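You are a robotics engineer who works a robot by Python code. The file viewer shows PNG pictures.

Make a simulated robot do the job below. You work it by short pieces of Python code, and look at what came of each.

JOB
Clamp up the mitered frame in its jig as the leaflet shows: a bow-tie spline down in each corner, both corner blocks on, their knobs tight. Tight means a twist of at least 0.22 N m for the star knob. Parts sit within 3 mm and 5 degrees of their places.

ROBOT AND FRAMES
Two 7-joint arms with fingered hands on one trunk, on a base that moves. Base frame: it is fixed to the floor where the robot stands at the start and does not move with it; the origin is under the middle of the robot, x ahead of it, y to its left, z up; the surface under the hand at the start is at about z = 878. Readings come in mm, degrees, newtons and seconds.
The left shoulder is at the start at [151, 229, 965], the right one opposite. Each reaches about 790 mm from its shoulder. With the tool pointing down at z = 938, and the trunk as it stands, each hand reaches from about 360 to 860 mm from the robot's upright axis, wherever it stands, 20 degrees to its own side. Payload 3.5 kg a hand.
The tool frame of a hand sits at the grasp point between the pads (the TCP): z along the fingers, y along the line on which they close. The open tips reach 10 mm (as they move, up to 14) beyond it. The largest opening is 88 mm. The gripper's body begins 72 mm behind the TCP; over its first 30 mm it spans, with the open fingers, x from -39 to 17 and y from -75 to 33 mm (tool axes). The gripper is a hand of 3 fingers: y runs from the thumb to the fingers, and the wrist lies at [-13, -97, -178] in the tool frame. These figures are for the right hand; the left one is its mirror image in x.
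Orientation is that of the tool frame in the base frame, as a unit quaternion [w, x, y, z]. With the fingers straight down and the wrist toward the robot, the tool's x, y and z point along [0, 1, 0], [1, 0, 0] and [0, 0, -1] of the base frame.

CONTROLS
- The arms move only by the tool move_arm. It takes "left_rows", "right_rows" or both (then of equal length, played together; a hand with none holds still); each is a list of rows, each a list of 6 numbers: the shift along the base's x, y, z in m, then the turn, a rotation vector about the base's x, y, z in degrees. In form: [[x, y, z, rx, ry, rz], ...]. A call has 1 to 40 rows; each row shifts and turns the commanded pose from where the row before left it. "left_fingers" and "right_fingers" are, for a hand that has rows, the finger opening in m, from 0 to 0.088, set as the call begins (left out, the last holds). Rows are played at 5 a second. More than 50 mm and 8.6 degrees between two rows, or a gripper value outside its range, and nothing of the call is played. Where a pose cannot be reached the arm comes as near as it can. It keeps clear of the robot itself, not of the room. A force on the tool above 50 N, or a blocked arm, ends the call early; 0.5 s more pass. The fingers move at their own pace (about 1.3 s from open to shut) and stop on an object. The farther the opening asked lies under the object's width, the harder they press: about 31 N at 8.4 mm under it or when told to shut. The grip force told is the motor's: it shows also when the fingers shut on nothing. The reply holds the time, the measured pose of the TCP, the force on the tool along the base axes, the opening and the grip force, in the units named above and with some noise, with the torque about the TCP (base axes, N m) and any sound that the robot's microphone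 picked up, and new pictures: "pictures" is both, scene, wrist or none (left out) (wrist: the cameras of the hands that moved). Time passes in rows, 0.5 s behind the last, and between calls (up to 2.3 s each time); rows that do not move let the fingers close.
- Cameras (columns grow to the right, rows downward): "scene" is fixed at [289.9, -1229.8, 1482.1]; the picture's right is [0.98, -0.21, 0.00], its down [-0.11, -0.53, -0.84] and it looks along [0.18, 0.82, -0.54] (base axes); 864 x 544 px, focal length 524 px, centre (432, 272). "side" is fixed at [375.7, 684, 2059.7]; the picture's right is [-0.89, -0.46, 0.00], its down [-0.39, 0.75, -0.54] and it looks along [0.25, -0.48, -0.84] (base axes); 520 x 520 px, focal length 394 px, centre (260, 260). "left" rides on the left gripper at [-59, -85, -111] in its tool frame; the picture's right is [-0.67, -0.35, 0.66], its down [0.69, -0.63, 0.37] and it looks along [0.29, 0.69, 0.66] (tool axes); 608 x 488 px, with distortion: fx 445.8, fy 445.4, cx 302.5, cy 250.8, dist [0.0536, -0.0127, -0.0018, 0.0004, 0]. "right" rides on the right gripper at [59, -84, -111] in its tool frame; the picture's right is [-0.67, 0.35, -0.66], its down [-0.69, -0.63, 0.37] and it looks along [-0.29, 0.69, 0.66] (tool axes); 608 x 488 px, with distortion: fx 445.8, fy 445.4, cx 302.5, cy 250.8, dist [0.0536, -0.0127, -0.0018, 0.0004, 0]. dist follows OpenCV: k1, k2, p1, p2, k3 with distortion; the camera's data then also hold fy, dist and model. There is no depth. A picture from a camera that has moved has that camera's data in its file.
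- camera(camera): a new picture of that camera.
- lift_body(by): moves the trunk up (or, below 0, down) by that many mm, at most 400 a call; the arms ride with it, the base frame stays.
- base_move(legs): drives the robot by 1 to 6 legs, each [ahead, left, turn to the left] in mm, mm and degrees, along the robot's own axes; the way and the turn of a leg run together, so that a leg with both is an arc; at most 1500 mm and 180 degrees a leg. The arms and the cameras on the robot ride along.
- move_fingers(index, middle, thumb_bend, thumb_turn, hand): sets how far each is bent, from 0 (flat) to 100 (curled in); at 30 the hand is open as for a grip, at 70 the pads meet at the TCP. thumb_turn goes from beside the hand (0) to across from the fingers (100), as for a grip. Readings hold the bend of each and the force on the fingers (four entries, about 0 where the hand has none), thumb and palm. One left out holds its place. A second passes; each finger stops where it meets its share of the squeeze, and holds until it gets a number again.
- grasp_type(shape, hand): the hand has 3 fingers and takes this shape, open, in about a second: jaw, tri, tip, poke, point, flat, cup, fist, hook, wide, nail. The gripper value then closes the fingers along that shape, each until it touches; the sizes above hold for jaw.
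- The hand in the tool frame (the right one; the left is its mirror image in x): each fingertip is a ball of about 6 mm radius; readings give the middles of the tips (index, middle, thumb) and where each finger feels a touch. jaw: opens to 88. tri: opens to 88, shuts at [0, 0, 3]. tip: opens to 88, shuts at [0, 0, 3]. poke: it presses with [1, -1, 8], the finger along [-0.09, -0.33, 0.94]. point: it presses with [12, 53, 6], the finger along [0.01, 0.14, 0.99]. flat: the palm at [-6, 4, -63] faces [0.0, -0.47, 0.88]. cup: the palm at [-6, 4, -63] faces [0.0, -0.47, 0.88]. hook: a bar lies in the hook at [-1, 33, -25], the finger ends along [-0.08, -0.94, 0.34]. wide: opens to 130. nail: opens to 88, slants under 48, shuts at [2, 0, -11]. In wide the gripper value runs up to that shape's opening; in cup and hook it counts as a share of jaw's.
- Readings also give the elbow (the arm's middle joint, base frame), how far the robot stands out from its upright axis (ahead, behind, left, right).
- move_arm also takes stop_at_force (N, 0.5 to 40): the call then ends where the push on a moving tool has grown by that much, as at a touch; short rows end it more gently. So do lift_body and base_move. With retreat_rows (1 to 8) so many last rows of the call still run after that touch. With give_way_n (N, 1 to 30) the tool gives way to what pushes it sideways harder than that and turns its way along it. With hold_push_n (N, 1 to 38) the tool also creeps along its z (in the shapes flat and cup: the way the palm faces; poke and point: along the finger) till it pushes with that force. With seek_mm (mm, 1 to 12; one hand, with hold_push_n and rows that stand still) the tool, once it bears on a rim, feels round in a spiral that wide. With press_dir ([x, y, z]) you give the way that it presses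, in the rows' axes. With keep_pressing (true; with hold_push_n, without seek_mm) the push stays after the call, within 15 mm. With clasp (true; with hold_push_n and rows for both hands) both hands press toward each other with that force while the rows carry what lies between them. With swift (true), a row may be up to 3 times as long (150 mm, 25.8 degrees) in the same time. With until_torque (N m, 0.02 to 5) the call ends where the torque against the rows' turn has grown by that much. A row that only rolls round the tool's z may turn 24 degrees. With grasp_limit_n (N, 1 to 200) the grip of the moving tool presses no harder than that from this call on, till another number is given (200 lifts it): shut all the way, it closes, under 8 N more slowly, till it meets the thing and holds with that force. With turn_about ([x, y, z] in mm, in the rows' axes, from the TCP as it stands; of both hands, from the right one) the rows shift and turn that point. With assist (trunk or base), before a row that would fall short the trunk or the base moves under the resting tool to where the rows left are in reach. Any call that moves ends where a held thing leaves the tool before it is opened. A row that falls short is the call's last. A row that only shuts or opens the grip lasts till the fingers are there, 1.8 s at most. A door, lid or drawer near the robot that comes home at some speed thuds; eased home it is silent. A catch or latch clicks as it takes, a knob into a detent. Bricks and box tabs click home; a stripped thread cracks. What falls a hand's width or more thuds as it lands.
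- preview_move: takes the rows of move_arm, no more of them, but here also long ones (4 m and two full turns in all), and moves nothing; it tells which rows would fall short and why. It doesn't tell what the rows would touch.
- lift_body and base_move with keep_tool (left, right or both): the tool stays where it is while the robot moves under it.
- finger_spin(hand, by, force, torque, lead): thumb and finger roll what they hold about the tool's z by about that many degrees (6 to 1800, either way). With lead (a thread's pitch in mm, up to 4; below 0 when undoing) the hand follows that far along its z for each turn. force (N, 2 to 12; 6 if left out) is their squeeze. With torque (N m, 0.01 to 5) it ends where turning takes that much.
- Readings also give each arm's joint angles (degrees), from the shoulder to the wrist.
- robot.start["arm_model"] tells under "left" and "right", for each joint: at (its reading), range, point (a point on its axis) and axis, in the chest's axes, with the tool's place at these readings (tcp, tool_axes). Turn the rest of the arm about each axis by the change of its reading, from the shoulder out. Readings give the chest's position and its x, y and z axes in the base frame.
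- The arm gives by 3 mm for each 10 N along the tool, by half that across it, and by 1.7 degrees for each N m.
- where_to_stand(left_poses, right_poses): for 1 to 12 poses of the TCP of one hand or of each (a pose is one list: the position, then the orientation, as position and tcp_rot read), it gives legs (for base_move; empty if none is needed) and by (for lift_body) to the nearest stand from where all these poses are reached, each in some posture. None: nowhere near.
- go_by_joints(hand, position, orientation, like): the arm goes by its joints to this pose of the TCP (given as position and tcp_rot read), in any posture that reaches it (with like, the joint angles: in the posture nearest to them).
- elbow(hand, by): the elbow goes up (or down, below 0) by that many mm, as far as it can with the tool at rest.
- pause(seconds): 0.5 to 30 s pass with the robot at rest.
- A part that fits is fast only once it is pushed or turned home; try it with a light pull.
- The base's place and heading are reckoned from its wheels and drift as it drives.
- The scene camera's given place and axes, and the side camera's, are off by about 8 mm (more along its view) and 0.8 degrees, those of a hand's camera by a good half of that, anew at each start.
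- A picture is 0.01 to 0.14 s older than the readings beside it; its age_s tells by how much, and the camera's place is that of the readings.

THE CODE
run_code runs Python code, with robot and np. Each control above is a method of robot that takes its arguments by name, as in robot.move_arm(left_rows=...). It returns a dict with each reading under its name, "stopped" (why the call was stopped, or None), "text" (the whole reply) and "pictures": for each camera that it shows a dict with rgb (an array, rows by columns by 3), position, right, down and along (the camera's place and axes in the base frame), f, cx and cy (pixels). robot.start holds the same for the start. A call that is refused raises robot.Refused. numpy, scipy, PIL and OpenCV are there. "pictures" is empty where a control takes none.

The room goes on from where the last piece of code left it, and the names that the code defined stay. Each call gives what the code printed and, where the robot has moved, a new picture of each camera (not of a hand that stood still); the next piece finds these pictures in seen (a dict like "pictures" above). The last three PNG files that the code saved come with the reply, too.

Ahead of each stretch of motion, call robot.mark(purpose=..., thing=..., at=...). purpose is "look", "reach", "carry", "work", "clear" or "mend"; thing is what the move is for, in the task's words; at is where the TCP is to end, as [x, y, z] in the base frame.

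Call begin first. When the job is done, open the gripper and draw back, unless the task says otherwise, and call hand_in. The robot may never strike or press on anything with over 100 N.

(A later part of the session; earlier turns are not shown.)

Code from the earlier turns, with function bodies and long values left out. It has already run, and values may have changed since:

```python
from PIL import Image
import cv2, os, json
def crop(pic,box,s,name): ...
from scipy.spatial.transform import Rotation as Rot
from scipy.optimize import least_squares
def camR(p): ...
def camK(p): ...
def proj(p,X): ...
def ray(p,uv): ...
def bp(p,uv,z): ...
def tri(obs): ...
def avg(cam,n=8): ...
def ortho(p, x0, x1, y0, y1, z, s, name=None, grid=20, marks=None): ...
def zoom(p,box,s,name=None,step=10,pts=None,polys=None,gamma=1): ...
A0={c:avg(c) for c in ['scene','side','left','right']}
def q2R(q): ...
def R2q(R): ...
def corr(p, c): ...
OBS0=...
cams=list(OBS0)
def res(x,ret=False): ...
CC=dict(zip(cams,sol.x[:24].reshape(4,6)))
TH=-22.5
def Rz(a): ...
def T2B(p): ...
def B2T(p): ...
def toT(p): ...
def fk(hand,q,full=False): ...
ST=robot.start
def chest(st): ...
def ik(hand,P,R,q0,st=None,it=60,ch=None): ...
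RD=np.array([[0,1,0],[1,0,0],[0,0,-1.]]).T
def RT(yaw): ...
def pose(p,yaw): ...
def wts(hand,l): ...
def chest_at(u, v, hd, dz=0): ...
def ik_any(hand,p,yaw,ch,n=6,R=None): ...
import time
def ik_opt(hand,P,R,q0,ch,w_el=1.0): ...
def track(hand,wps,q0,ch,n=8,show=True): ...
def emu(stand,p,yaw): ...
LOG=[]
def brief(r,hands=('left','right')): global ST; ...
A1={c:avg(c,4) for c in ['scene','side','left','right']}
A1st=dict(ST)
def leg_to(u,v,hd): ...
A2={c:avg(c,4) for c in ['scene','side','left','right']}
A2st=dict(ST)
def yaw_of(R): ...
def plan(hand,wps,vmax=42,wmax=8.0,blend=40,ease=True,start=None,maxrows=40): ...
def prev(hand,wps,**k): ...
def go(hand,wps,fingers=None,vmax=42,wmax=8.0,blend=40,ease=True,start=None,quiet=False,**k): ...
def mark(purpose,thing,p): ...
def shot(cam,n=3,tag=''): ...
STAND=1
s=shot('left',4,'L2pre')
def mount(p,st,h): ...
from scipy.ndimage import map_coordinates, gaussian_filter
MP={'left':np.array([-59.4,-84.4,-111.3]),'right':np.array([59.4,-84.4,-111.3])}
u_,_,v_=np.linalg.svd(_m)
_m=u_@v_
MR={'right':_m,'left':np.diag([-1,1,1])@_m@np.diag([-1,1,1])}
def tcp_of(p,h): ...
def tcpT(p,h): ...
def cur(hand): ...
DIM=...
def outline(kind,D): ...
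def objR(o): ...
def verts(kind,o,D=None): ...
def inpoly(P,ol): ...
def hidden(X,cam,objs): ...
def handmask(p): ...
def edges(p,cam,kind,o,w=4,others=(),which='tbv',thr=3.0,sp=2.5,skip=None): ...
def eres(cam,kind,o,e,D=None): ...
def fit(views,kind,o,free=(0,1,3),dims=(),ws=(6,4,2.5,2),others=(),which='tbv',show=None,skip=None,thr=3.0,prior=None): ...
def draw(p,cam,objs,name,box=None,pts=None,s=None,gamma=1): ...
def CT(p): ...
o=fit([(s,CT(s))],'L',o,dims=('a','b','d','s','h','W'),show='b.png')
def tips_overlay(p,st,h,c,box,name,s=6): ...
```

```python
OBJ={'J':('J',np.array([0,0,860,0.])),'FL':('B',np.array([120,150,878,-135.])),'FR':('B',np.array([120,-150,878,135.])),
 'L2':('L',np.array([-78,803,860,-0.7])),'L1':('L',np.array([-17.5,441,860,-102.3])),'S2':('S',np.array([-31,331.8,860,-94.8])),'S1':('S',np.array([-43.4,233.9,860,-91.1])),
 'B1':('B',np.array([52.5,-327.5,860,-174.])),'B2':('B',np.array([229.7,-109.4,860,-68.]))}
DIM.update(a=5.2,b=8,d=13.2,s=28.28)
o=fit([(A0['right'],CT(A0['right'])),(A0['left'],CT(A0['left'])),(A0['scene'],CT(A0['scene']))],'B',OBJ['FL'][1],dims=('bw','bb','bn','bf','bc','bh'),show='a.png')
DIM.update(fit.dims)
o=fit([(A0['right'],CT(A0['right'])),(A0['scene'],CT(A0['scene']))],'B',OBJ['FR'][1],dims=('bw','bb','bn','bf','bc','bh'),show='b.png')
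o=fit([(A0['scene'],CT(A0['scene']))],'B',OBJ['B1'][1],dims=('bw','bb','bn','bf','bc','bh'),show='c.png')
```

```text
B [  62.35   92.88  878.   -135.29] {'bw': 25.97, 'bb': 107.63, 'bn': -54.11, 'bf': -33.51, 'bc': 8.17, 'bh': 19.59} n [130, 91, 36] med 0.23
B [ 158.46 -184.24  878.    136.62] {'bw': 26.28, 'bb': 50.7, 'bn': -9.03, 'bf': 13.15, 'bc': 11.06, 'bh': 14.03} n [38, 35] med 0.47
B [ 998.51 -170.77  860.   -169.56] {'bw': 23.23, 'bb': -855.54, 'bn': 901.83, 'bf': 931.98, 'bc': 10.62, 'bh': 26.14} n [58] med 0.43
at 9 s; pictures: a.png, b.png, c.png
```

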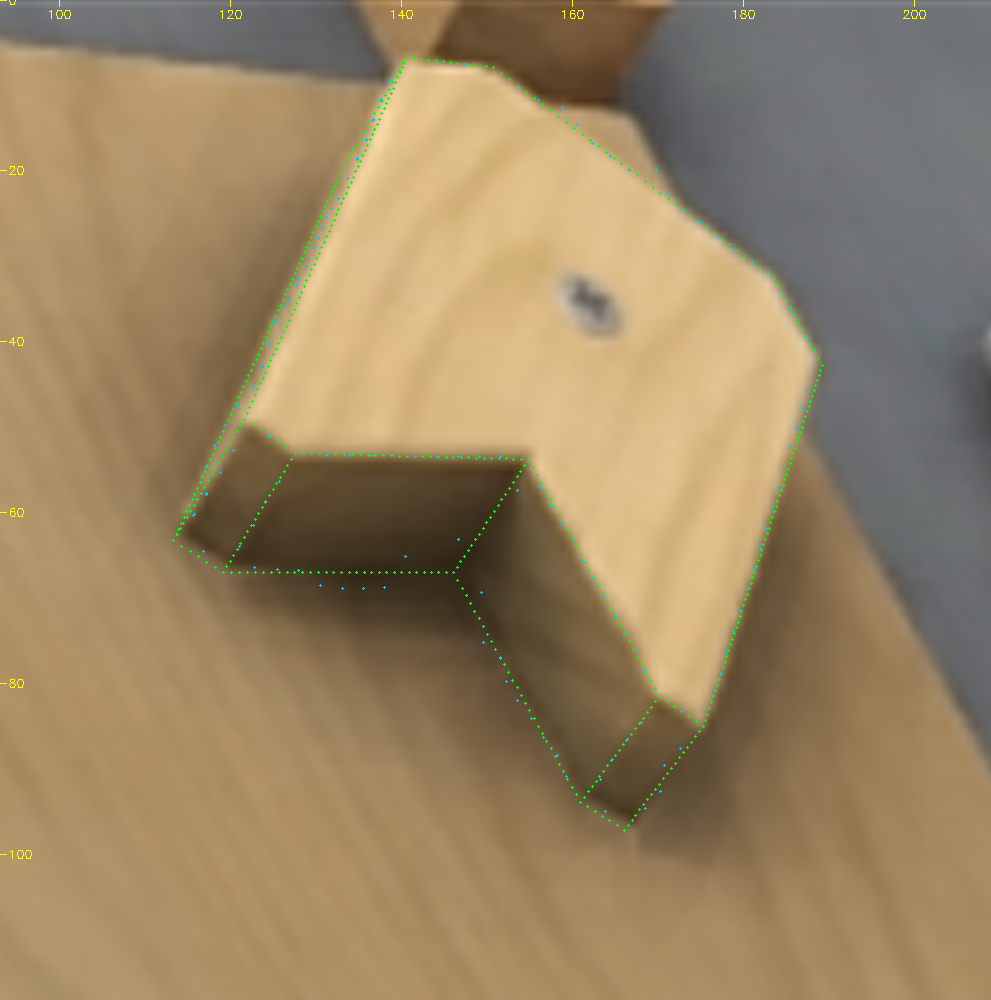

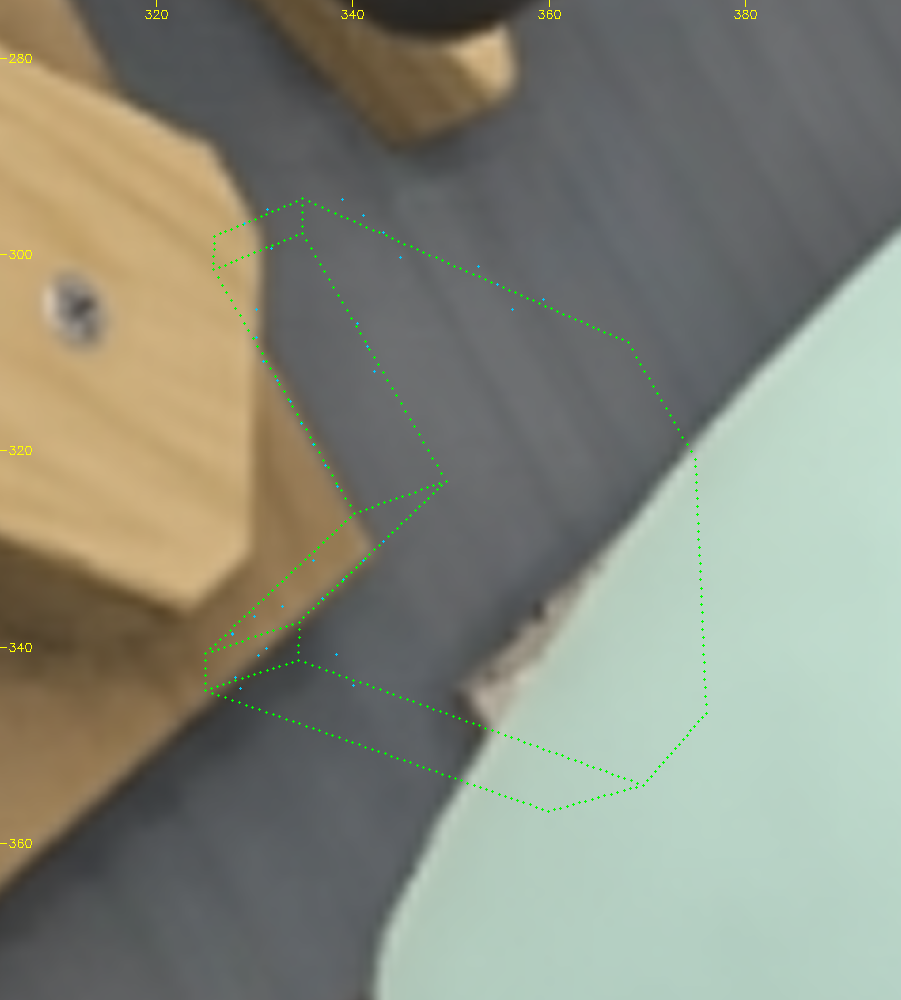

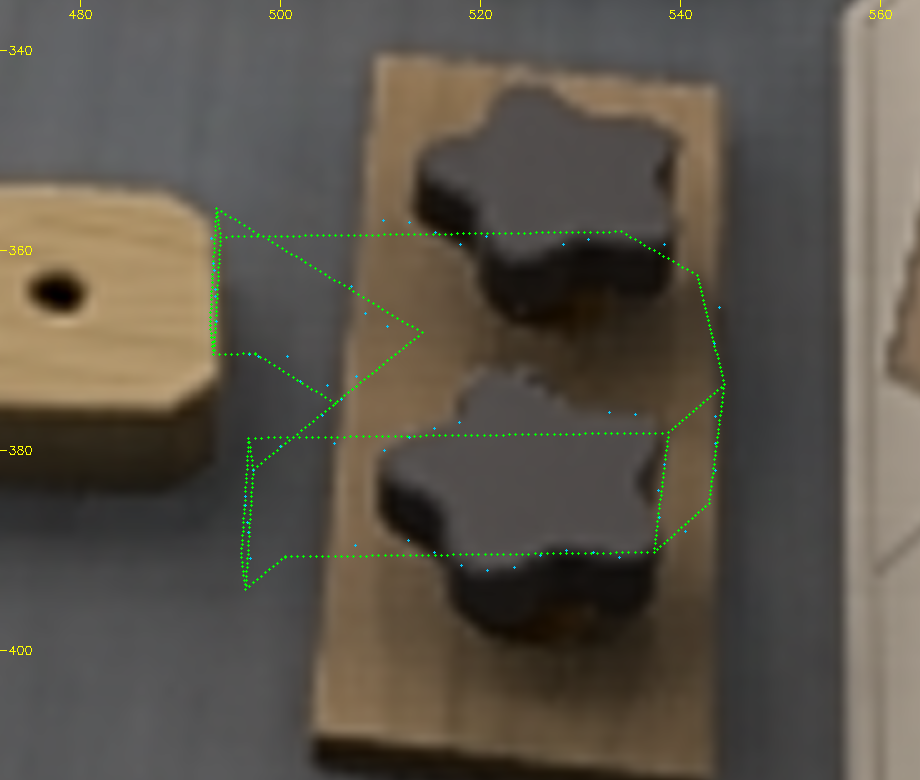

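```python
DIM.update(bw=26,bb=26,bn=27.5,bf=48,bc=8,bh=20)
DR={0:np.zeros(6),1:np.zeros(6)}   # per stand: jig = Rot*(reading - pivot)+pivot+shift
PIV=np.array([0,0,878.])
def drift(p,d):
    R=Rot.from_rotvec(np.radians(d[3:])).as_matrix(); q=dict(p)
    q['position']=R@(p['position']-PIV)+PIV+d[:3]
    for k in['right','down','along']: q[k]=R@p[k]
    return q
def lite(p): return {k:p[k] for k in('position','right','down','along','f','cx','cy','fy','dist') if k in p}
def CW(p,cc=None,dr=None,dp=None):
    cc=cc or CC; dr=dr or DR
    if p['cam'] in('scene','side'): return toT(corr(lite(A0[p['cam']]),cc[p['cam']]))
    q=drift(toT(corr(lite(p),cc[p['cam']])),dr[p['stand']])
    return q if dp is None else corr(q,dp)
PTS={'BL':[120,150,898.6],'BR':[120,-150,898.6],'SL':[0,171,878.5],'SR':[0,-171,878.5],'SB':[141,0,878.5],'SF':[-141,0,878.5],'stL':[-120,150,907],'stR':[-120,-150,907],'bat':[164.6,242.3,881],'bat2':[164,580,881]}
PTS={k:np.array(v,float) for k,v in PTS.items()}
VIEWS=[]
def addview(p,objs,pts=None):
    v=dict(p=p,objs=objs,pts=pts or {},dp=np.zeros(6)); VIEWS.append(v); return v
def sub(d): return {k:v for k,v in d.items() if k in PTS}
addview(A0['left'],['J','FL','L1','S1','S2'],sub(OBS0['left']))
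addview(A0['right'],['J','FL','FR'],sub(OBS0['right']))
addview(A0['scene'],['J','FL','FR','B1','L1','S2'],sub(OBS0['scene']))
addview(A2['side'],['J','FR','L1','S1','S2','L2','B2'],{k:v for k,v in sub(OBS0['side']).items()})
addview(A2['right'],['J','FL','FR'],{'BL':(62,84),'BR':(320,335.5),'SB':(206.3,221)})
addview(A2['left'],['L1','S2'],{'bat':(559,171.5),'bat2':(327.5,370.5)})
addview(s,['L2'])
TIPS=[('left',[-5.2,49,2.2],(281,235.5)),('left',[9.1,50,2.6],(260,259)),('left',[-5.4,34.6,4.5],(294.5,258)),('left',[9.2,36.3,3.6],(270.5,280)),('left',[-0.2,-36.9,1.7],(366,427)),
      ('right',[5.2,49.9,1.3],(326,238.5)),('right',[-9.2,50.4,3.3],(348,263.5))]
def camtool(h,c):
    p=lite(A0[h]); p['position']=MP[h]; p['right'],p['down'],p['along']=MR[h]; return corr(p,c)
def blob(p,uv,r=5):
    x,y=int(round(uv[0])),int(round(uv[1])); im=p['rgb'][y-r:y+r+1,x-r:x+r+1].astype(float)
    ch=im/(im.sum(2,keepdims=True)+1); bg=np.median(np.r_[ch[0],ch[-1],ch[:,0],ch[:,-1]],0)
    w=np.linalg.norm(ch-bg,axis=2); w=np.clip(w-.4*w.max(),0,.25*w.max()); yy,xx=np.mgrid[-r:r+1,-r:r+1]
    return (x+(w*xx).sum()/w.sum(),y+(w*yy).sum()/w.sum())
for v in VIEWS:
    if v['p']['cam'] in('left','right'):
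        for k in v['pts']:
            if k[0] in 'BS': b=blob(v['p'],v['pts'][k],8); print(k,v['pts'][k],np.round(b,1)); v['pts'][k]=b
from scipy.sparse import lil_matrix
DIM0=dict(DIM)
def BA(ws=(3,2),dims=('W','h','a','b','d','s','LL','LS','bw','bb','bn','bf','bc','bh'),verbose=True,sp=4):
    used=sorted({n for v in VIEWS for n in v['objs']}-{'J'}); upts=sorted({n for v in VIEWS for n in v['pts']})
    stands=sorted({v['p']['stand'] for v in VIEWS if v['p']['cam'] in('left','right')})
    for w in ws:
        for v in VIEWS:
            c=CW(v['p'],dp=v['dp']); v['e']={n:edges(v['p'],c,*OBJ[n],w=w if v['p']['cam'] in('left','right') else min(w,2),others=[OBJ[m] for m in v['objs'] if m!=n],sp=sp,thr=4,which='tb' if n in('J',) else 'tv' if n in('FL','FR') else 'tbv') for n in v['objs']}
        idx={};x0=[]
        def add(k,val): idx[k]=slice(len(x0),len(x0)+len(val)); x0.extend(val)
        for c in cams: add(('c',c),CC[c])
        for k in stands: add(('d',k),DR[k])
        for n in used: add(('o',n),OBJ[n][1][[0,1,3]])
        for n in upts: add(('p',n),PTS[n])
        add('D',[DIM[k] for k in dims])
        for i,v in enumerate(VIEWS): add(('v',i),v['dp'])
        x0=np.array(x0,float)
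        def unpack(x):
            cc={c:x[idx['c',c]] for c in cams}; dr={**DR,**{k:x[idx['d',k]] for k in stands}}
            ob={'J':OBJ['J']}
            for n in used:
                o=OBJ[n][1].copy(); o[[0,1,3]]=x[idx['o',n]]; ob[n]=(OBJ[n][0],o)
            return cc,dr,ob,{n:x[idx['p',n]] for n in upts},{**DIM,**dict(zip(dims,x[idx['D']]))}
        def vres(i,x,U=None):
            cc,dr,ob,pt,D=U or unpack(x); v=VIEWS[i]; dp=x[idx['v',i]]; c=CW(v['p'],cc,dr,dp); r=[]
            for n,e in v['e'].items():
                if len(e):
                    a=eres(c,*ob[n],e,D)/.35; r.append(np.sign(a)*np.sqrt(np.log1p(a*a))*.5)
            for n,uv in v['pts'].items(): r.append((proj(c,pt[n])-uv)/.4)
            r.append(dp/np.array([.3,.3,.3,.03,.03,.03]))
            return np.concatenate(r)
        def pri(x):
            cc,dr,ob,pt,D=unpack(x); r=[]
            for c in cams:
                sg=(3,0.45) if c in('left','right') else (8,0.9); r+=[cc[c][:3]/sg[0],cc[c][3:]/sg[1]]
            for k in stands:
                r.append(dr[k]/[30,30,3,.15,.15,3])
                if k>0: r.append((dr[k][2:5]-dr[0][2:5])/[.3,.05,.05])
            for h,X,uv in TIPS: r.append((proj(camtool(h,cc[h]),X)-uv)/(2. if X[1]>0 else 5))
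            for n,pn in[('FL','BL'),('FR','BR')]: r.append((ob[n][1][:2]-pt[pn][:2])/.2)
            for n in upts:
                if n[0]=='S': r.append([(pt[n][2]-878.5)/.4])
                r.append((pt[n]-PTS[n])/50)
            r.append(np.array([(D[k]-DIM0[k])/(.3 if k in('W','LL','LS','h','bh') else 1.5) for k in dims]))
            r.append((x-x0)*1e-3)
            return np.concatenate(r)
        x=x0.copy()
        for it in range(6):
            U=unpack(x); rs=[vres(i,x,U) for i in range(len(VIEWS))]+[pri(x)]; off=np.r_[0,np.cumsum([len(a) for a in rs])]
            J=np.zeros((off[-1],len(x)))
            for k,sl in idx.items():
                dep=[i for i,v in enumerate(VIEWS) if k=='D' or (k[0]=='c' and v['p']['cam']==k[1]) or (k[0]=='d' and v['p']['stand']==k[1] and v['p']['cam'] in('left','right')) or (k[0]=='o' and k[1] in v['objs']) or (k[0]=='p' and k[1] in v['pts']) or (k[0]=='v' and k[1]==i)]
                for j in range(sl.start,sl.stop):
                    x2=x.copy(); x2[j]+=1e-4; U2=unpack(x2)
                    for i in dep: J[off[i]:off[i+1],j]=(vres(i,x2,U2)-rs[i])/1e-4
                    J[off[-2]:,j]=(pri(x2)-rs[-1])/1e-4
            r=np.concatenate(rs); Hs=J.T@J; dx=-np.linalg.solve(Hs,J.T@r)
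            for a in(1,.5,.25,.1):
                U=unpack(x+a*dx); r2=np.concatenate([vres(i,x+a*dx,U) for i in range(len(VIEWS))]+[pri(x+a*dx)])
                if r2@r2<r@r: x=x+a*dx; break
            if r@r-r2@r2<.3: break
        cc,dr,ob,pt,D=unpack(x); CC.update(cc); DR.update(dr); OBJ.update(ob); PTS.update(pt); DIM.update({k:float(v) for k,v in D.items()})
        for i,v in enumerate(VIEWS): v['dp']=x[idx['v',i]]
    sd=np.sqrt(np.diag(np.linalg.inv(Hs)))
    if verbose:
        for c in cams: print(c,CC[c],'+-',sd[idx['c',c]])
        for k in stands: print('stand',k,DR[k],'+-',sd[idx['d',k]])
        for n in used: print(n,OBJ[n][1],end='; ')
        print(); print({n:np.round(PTS[n],1).tolist() for n in upts}); print({k:round(DIM[k],2) for k in dims})
        for v in VIEWS:
            c=CW(v['p'],dp=v['dp']); print(v['p']['cam'],v['p']['tag'],v['dp'],{n:(len(e),round(float(np.median(np.abs(eres(c,*OBJ[n],e)))),2)) for n,e in v['e'].items() if len(e)},{n:np.round(proj(c,PTS[n])-uv,1).tolist() for n,uv in v['pts'].items() if np.abs(proj(c,PTS[n])-uv).max()>.8})
        print('tips',[np.round(proj(camtool(h,CC[h]),X)-uv,1).tolist() for h,X,uv in TIPS])
# first guess of the drift at this stand
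def fd(x):
    d=np.array([x[0],x[1],0,0,0,x[2]]); r=[]
    for v in VIEWS[4:6]:
        for n,uv in v['pts'].items():
            if n!='bat2': r+=list(proj(CW(v['p'],dr={1:d}),PTS[n])-uv)
    return r
sl=least_squares(fd,[0,0,0]); print(sl.x,sl.fun); DR[1]=np.array([*sl.x[:2],0,0,0,sl.x[2]])
t=time.time(); BA(ws=(6,3,2)); print(time.time()-t)
```

```text
BL (569.0, 53.3) [568.7  53.7]
SL (598, 158.7) [598.  158.8]
SL (13.5, 21.5) [12.7 21.1]
BL (161.9, 35.4) [161.8  35.6]
SB (240, 177.7) [240.1 177.6]
BR (311.5, 305.8) [311.6 305.6]
SR (223.5, 396.2) [223.4 395.9]
BL (62, 84) [61.4 84.6]
BR (320, 335.5) [319.2 335.3]
SB (206.3, 221) [206.1 221. ]
[ 3.06 10.15  0.66] [ 0.15 -0.17 -1.09 -0.27 -0.08 -0.74  1.14 -0.75]
left [ 0.72  1.13 -5.07  0.06 -0.03  0.53] +- [0.63 0.65 1.31 0.16 0.14 0.11]
right [-1.4  -1.87  8.54 -0.23  0.35  0.21] +- [0.71 0.71 1.4  0.17 0.14 0.1 ]
scene [ 3.67  3.46  1.89 -0.39 -1.04  0.73] +- [2.03 1.04 1.35 0.05 0.1  0.07]
side [ 1.14 -2.03  0.15  0.15 -0.3  -0.25] +- [4.74 4.98 3.21 0.2  0.19 0.12]
stand 0 [-2.78 -0.77  0.63  0.07 -0.03  0.45] +- [1.22 0.79 0.91 0.09 0.1  0.15]
stand 1 [ 0.43 10.94  0.61  0.09 -0.03  0.89] +- [1.32 0.68 0.91 0.09 0.1  0.15]
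B1 [  52.25 -327.3   860.   -173.37]; B2 [ 228.96 -109.29  860.    -70.29]; FL [ 119.92  150.    878.   -134.94]; FR [ 119.91 -149.99  878.    135.11]; L1 [ -18.05  440.27  860.   -101.94]; L2 [-80.09 800.81 860.    -0.48]; S1 [-43.82 233.17 860.   -91.43]; S2 [-30.92 330.85 860.   -94.44]; 
{'BL': [120.0, 149.9, 898.8], 'BR': [119.9, -150.0, 898.8], 'SB': [140.1, 0.1, 878.7], 'SF': [-140.7, 1.0, 878.5], 'SL': [0.1, 170.1, 878.7], 'SR': [-0.1, -170.2, 878.6], 'bat': [164.9, 242.5, 880.3], 'bat2': [166.2, 576.9, 880.7], 'stL': [-120.2, 149.7, 907.3], 'stR': [-120.0, -149.7, 907.1]}
{'W': 39.68, 'h': 17.85, 'a': 5.21, 'b': 7.95, 'd': 13.29, 's': 28.12, 'LL': 259.92, 'LS': 199.81, 'bw': 25.93, 'bb': 25.91, 'bn': 27.57, 'bf': 48.0, 'bc': 8.06, 'bh': 19.93}
left A0 [-0.09 -0.01  0.04 -0.   -0.01 -0.  ] {'J': (36, 0.08), 'FL': (41, 0.12), 'L1': (136, 0.09), 'S1': (141, 0.17), 'S2': (130, 0.12)} {}
right A0 [ 0.02  0.09 -0.01 -0.01  0.   -0.01] {'J': (71, 0.04), 'FL': (59, 0.17), 'FR': (55, 0.16)} {}
scene A0 [0. 0. 0. 0. 0. 0.] {'J': (153, 0.09), 'FL': (17, 0.12), 'FR': (22, 0.1), 'B1': (39, 0.09), 'L1': (62, 0.12), 'S2': (50, 0.15)} {}
side A2 [0. 0. 0. 0. 0. 0.] {'J': (94, 0.23), 'FR': (5, 0.1), 'L1': (41, 0.24), 'S1': (29, 0.14), 'S2': (30, 0.1), 'L2': (59, 0.11), 'B2': (7, 0.22)} {}
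right A2 [-0.03 -0.02  0.1   0.   -0.    0.01] {'J': (48, 0.04), 'FL': (85, 0.09), 'FR': (56, 0.11)} {}
left A2 [-0.02 -0.01 -0.08  0.    0.    0.01] {'L1': (92, 0.17), 'S2': (37, 0.18)} {}
left L2pre [ 0.01  0.03 -0.01 -0.    0.   -0.  ] {'L2': (79, 0.41)} {}
tips [[0.2, 0.2], [-0.4, -1.2], [2.4, 1.1], [0.2, -0.1], [-2.0, -0.7], [0.9, -1.1], [-0.9, -0.4]]
23.282332181930542
at 9 s; pictures: none, as the robot has not moved
```

```python
def RWB(): return Rz(TH)@Rot.from_rotvec(np.radians(DR[STAND][3:])).as_matrix().T   # jig axes -> base axes
def B2W(p):
    d=DR[STAND]; return (B2T(p)-PIV)@Rot.from_rotvec(np.radians(d[3:])).as_matrix().T+PIV+d[:3]
def W2B(p):
    d=DR[STAND]; return T2B((np.asarray(p,float)-PIV-d[:3])@Rot.from_rotvec(np.radians(d[3:])).as_matrix()+PIV)
def tcpW(p,h=None):
    P,R=tcp_of(p,h or p['cam']); return B2W(P),RWB().T@R
def cur(hand): return tcpW(robot.camera(camera=hand)['pictures'][hand],hand)
def tilt_of(R): return np.degrees(Rot.from_matrix(R@(Rz(yaw_of(R))@RD).T).as_rotvec())
def where(hand):
    P,R=cur(hand); print('  now',hand,P,'yaw %.2f'%yaw_of(R),'tilt',tilt_of(R)[:2]); return P,R
def mark(purpose,thing,p): robot.mark(purpose=purpose,thing=thing,at=[float(round(a,1)) for a in W2B(p)])
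_plan_T=plan
def plan(hand,wps,vmax=42,wmax=8.0,blend=40,ease=True,start=None):
    rows,Q=_plan_T(hand,wps,vmax,wmax,blend,ease,start); M=RWB()@Rz(TH).T
    return [[float(a) for a in np.r_[M@r[:3],M@r[3:]]] for r in rows],Q
def brief(r,hands=('left','right')):
    global ST
    if 'left_position' in r or 'right_position' in r:
        ST={**ST,**{k:v for k,v in r.items() if k not in('pictures','text')}}
    LOG.append({k:v for k,v in r.items() if k!='pictures'})
    print('t',r.get('time'),'stopped:',r.get('stopped'))
    for h in hands:
        if h+'_position' not in r: continue
        P,R=cur(h)
        print(' ',h,'W',P,'yaw %.2f'%yaw_of(R),'tilt',tilt_of(R)[:2],'(read',np.round(B2W(r[h+'_position']),1),') F',np.round(np.array(r[h+'_ft_force'])@RWB(),1),'M',np.array(r[h+'_torque'])@RWB(),'w',r[h+'_width'],'g',r[h+'_grasp_force'],'\n     q',r[h+'_joint angles'],'el',np.round(B2W(r[h+'_elbow'])),'ff',r[h+'_finger forces'],'tips',r[h+'_fingertips'])
    ex=[l for l in r['text'].split('\n') if not l.startswith(('left_','right_','time:','trunk travel','robot x','stands out','chest '))]
    if ex: print('  >>',ex)
    return r
o=fit([(s,CW(s))],'L',OBJ['L2'][1]); o2=fit([(s,CW(s))],'L',o,free=(0,1,2,3)); where('left')
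```

```text
L [-79.91 801.03 860.    -0.78] {} n [123] med 0.51
L [-80.48 801.58 862.45  -1.31] {} n [118] med 0.68
  now left [-119.69  806.77  989.87] yaw 0.97 tilt [0.09 0.1 ]
at 9 s; pictures: none, as the robot has not moved
```

```python
o=fit([(s,CW(s))],'L',[-80,807,860,0.2],ws=(10,6,3,2),show='a.png'); o2=fit([(s,CW(s))],'L',o,free=(0,1,2,3))
draw(A2['side'],CW(A2['side']),[OBJ['L2']],'b.png')
```

```text
L [-78.97 807.03 860.    -1.64] {} n [109] med 0.81
L [-71.28 803.69 844.26  -1.03] {} n [109] med 0.64
at 9 s; pictures: a.png, b.png
```

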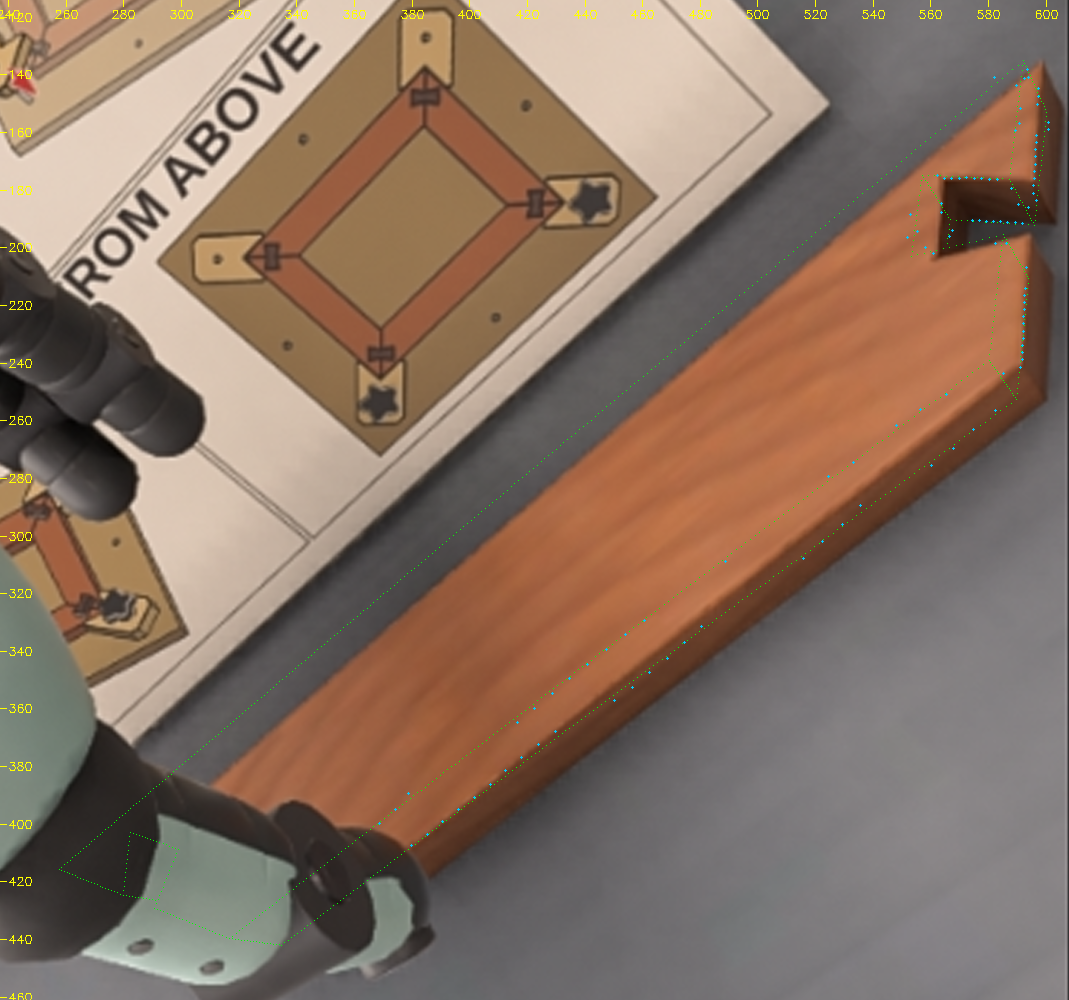

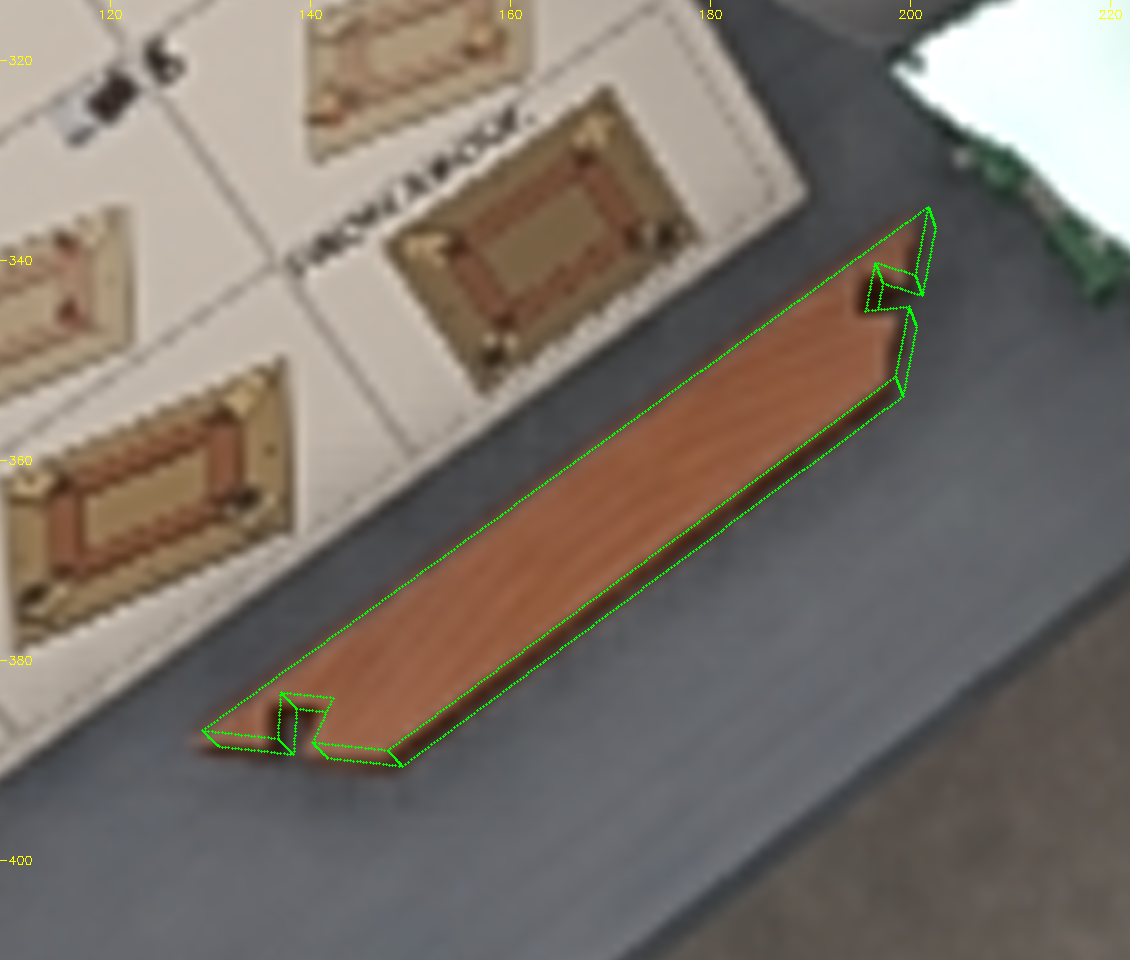

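```python
def coarse(p,cam,kind,o,rng=10,step=1.0,yaws=(0,),others=(),which='t'):
    if 'gx' not in p:
        im=gaussian_filter(p['rgb'].astype(np.float32),(1.0,1.0,0)); p['gy'],p['gx']=np.gradient(im,axis=(0,1))
    hm=handmask(p); H,W=hm.shape; best=(-1,None)
    sh=np.array([(a,b,0) for a in np.arange(-rng,rng+.01,step) for b in np.arange(-rng,rng+.01,step)])
    for dy in yaws:
        oo=np.array(o,float); oo[3]+=dy; V=verts(kind,oo); n=len(V)//2; Xs=[];Ts=[]
        E=[(i,(i+1)%n) for i in range(n)]+([(n+i,n+(i+1)%n) for i in range(n)] if 'b' in which else [])+([(i,n+i) for i in range(n)] if 'v' in which else [])
        for i,j in E:
            L=np.linalg.norm(V[j]-V[i]); k=int(min(20,max(3,L/1.5)))
            Xs.append(V[i]+(V[j]-V[i])*((np.arange(k)+.5)/k)[:,None]); Ts.append(np.tile((V[j]-V[i])/L,(k,1)))
        X=np.concatenate(Xs);T=np.concatenate(Ts); ok=~hidden(X,cam['position'],[(kind,oo)]+list(others)); X=X[ok];T=T[ok]
        tg=proj(cam,X+T*.1)-proj(cam,X); tg/=np.linalg.norm(tg,axis=1,keepdims=True)+1e-9
        uv=np.round(proj(cam,X[None]+sh[:,None])).astype(int); ins=(uv[...,0]>=0)&(uv[...,0]<W)&(uv[...,1]>=0)&(uv[...,1]<H)
        x=np.clip(uv[...,0],0,W-1);y=np.clip(uv[...,1],0,H-1)
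        g=np.linalg.norm(-p['gx'][y,x]*tg[None,:,1:2]+p['gy'][y,x]*tg[None,:,0:1],axis=-1)-np.linalg.norm(p['gx'][y,x]*tg[None,:,0:1]+p['gy'][y,x]*tg[None,:,1:2],axis=-1)
        sc=(np.sqrt(np.clip(g,0,25))*ins*~hm[y,x]).sum(1); k=sc.argmax()
        if sc[k]>best[0]: b=oo.copy(); b[:3]+=sh[k]; best=(sc[k],b)
    return best[1]
def locate(p,kind,o,rng=8,yaws=(-2,-1,0,1,2),which='tbv',cam=None,**k):
    c=cam or CW(p); o=coarse(p,c,kind,o,rng,max(.5,rng/10),yaws,k.get('others',()),which)
    return fit([(p,c)],kind,o,ws=(3,2.5,2),which=which,**k)
o=locate(s,'L',[-83,805,860,0]); o2=fit([(s,CW(s))],'L',o,free=(0,1,2,3),ws=(2,2))
sr=shot('right',4,'afterL')
for p in[A2['right'],sr]:
    locate(p,'B',OBJ['FL'][1],which='tv'); locate(p,'B',OBJ['FR'][1],which='tv'); print(tcpW(p)[0])
```

```text
L [-85.31 805.01 860.     0.13] {} n [206] med 0.24
L [-84.65 804.75 858.69   0.13] {} n [207] med 0.16
B [ 119.88  149.99  878.   -134.94] {} n [137] med 0.1
B [ 120.01 -150.13  878.    135.12] {} n [94] med 0.11
[ -56.08  -19.37 1096.45]
B [ 118.48  149.28  878.   -135.08] {} n [139] med 0.25
B [ 118.13 -148.85  878.    135.18] {} n [96] med 0.15
[ -57.96  -22.8  1094.56]
at 9 s; pictures: none, as the robot has not moved
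```

```python
OBJ['L2']=('L',o)
r=go('left',[((-88,804.5,925),0.1),((-85,804.5,897),0.1)],vmax=30)
s2=shot('left',3,'L2near')
o=locate(s2,'L',OBJ['L2'][1],rng=5,show='a.png'); o2=fit([(s2,CW(s2))],'L',o,free=(0,1,2,3),ws=(2,2))
```

```text
t 10.4 stopped: None
  left W [-86.55 804.07 897.13] yaw -0.14 tilt [ 0.06 -0.09] (read [-85.8 804.1 896.9] ) F [0.4 0.7 0.1] M [0.02 0.01 0.  ] w 59.5 g 0.0 
     q [79.3, 114.9, -101.8, 120.4, 71.0, -26.1, 48.7] el [-419.  861. 1235.] ff [0.0, 0.0, 0.0, 0.0, 0.0, 0.1] tips [[-5.4, 34.6, 4.5], [9.2, 36.3, 3.6], [-0.2, -36.9, 1.7]]
  >> ["left joints allow a turn about the tool's z of: [0.0, 0.0]"]
L [-80.31 811.01 860.    -1.04] {} n [36] med 0.88
L [-80.18 813.5  859.85  -0.42] {} n [27] med 0.27
at 11 s; pictures: scene, left, side, a.png
```

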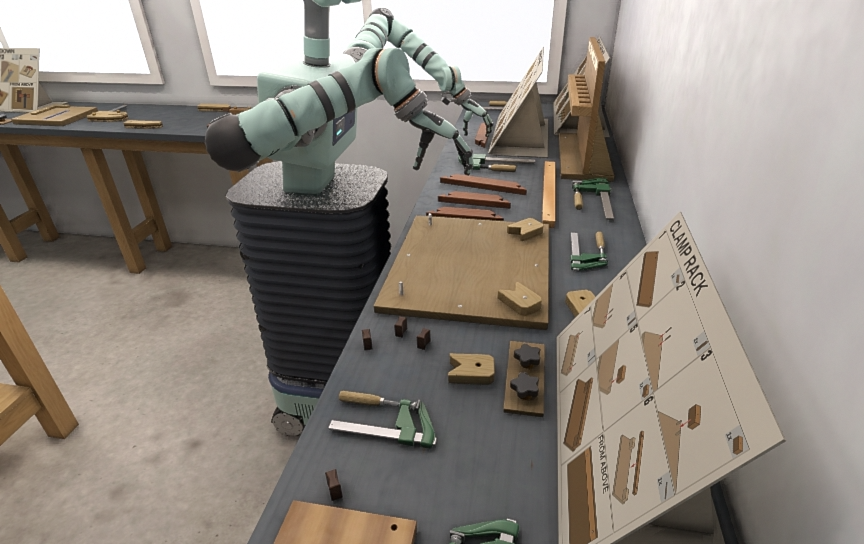

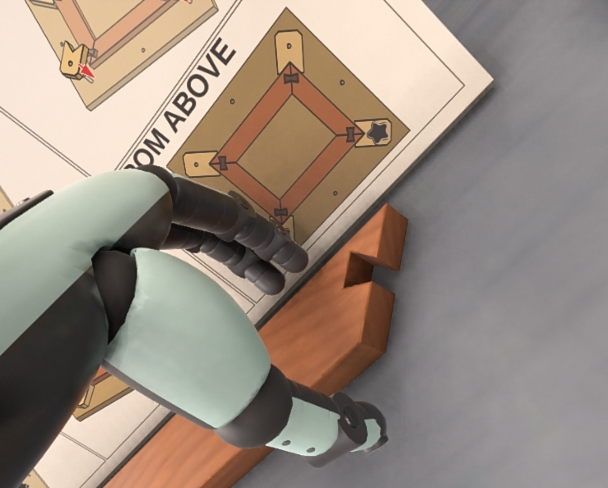

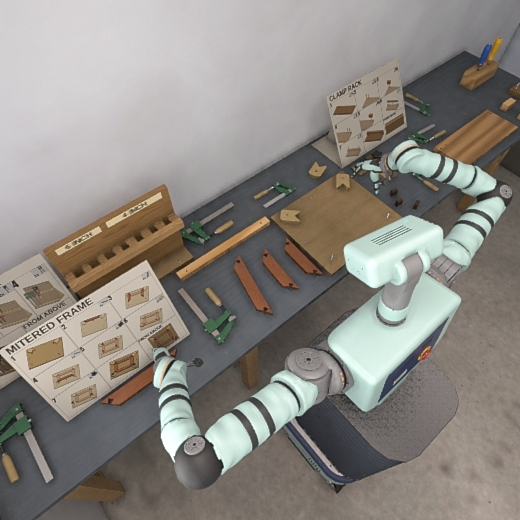

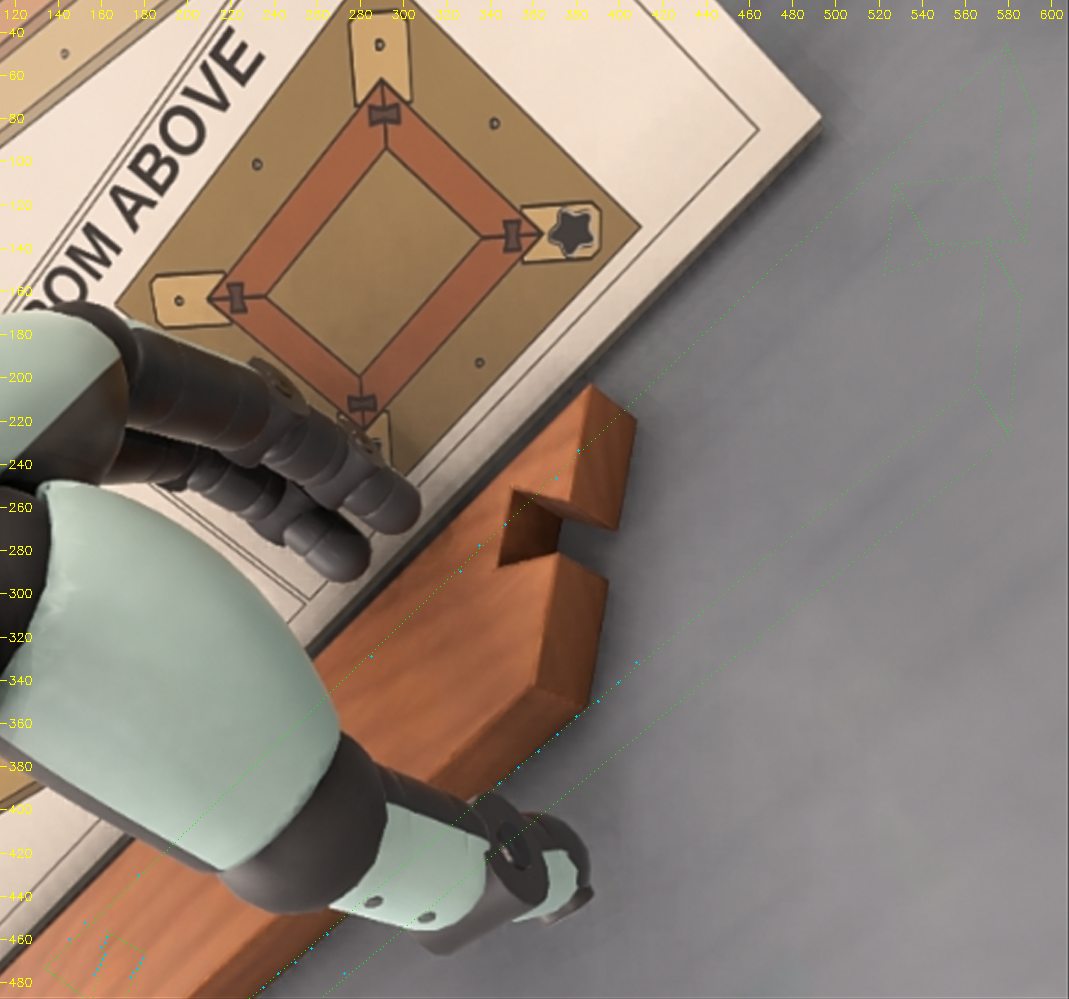

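```python
print(LOG[-1]['text'])
s2=shot('left',3,'L2near'); sd=shot('side',4,'L2moved')
print(bp(CW(s2),[(386,202),(360,343)],878))
t=bp(CW(s2),(386,202),878)
o=locate(s2,'L',[t[0]-20,t[1]+130,860,0],rng=4,yaws=(-3,-2,-1,0,1,2,3),show='a.png'); o2=fit([(s2,CW(s2))],'L',o,free=(0,1,2,3),ws=(2,2))
o3=locate(sd,'L',o+[5,0,0,0],rng=8,show='b.png')
d=np.abs(sd['rgb'].astype(int)-A2['side']['rgb']).max(2); Image.fromarray(np.clip(d*3,0,255).astype(np.uint8)).resize((1040,1040)).save('c.png')
print('leaflet corner',bp(CW(s2),(493,80),861),bp(CW(s),(525,150),861))
```

```text
time: 10.4
left_position: [799.5, 469.1, 895.0]
left_tcp_rot: [0.001, 0.837, 0.548, 0.0]
left_ft_force: [0.6, 0.5, 0.1]
left_torque: [0.02, 0.0, 0.0]
left_width: 59.5
left_grasp_force: 0.0
left_shape: jaw
left_bend: [43.0, 43.0, 43.0, 99.0]
left_finger forces: [0.0, 0.0, 0.0, 0.0, 0.0, 0.1]
left_fingertips: [[-5.4, 34.6, 4.5], [9.2, 36.3, 3.6], [-0.2, -36.9, 1.7]]
left_joint angles: [79.3, 114.9, -101.8, 120.4, 71.0, -26.1, 48.7]
left_elbow: [516.0, 653.8, 1233.3]
right_position: [496.8, -300.5, 1095.0]
right_tcp_rot: [-0.001, 0.831, 0.556, 0.0]
right_ft_force: [0.0, 0.4, 0.0]
right_torque: [0.02, 0.01, 0.03]
right_width: 87.6
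right_grasp_force: 0.1
right_shape: jaw
right_bend: [30.0, 30.0, 30.0, 97.0]
right_finger forces: [0.0, 0.0, 0.1, 0.0, 0.0, 0.0]
right_fingertips: [[5.2, 49.9, 1.3], [-9.2, 50.4, 3.3], [0.4, -49.8, 0.6]]
right_joint angles: [10.9, 98.6, 22.5, 122.8, 114.4, -91.4, 67.1]
right_elbow: [132.8, -334.5, 1189.4]
left joints allow a turn about the tool's z of: [0.0, 0.0]
trunk travel left (down, up): [-217.0, 237.0]
robot x, y, heading: [246.4, 200.0, -22.5]
stands out: [488.0, 239.0, 592.0, 604.0]
chest position: [260.7, 193.6, 1139.7]
chest axes: [[0.9134, -0.378, -0.151], [0.3824, 0.924, -0.0002], [0.1396, -0.0576, 0.9885]]
[[-51.   758.9  878.  ]
 [-91.1  799.25 878.  ]]
L [-69.9  889.05 860.    -0.39] {} n [216] med 0.45
L [-68.83 889.43 858.65  -0.38] {} n [207] med 0.34
L [-63.76 888.18 860.    -0.77] {} n [93] med 0.13
leaflet corner [-29.46 696.12 861.  ] [-29.98 695.99 861.  ]
at 11 s; pictures: a.png, b.png, c.png
```

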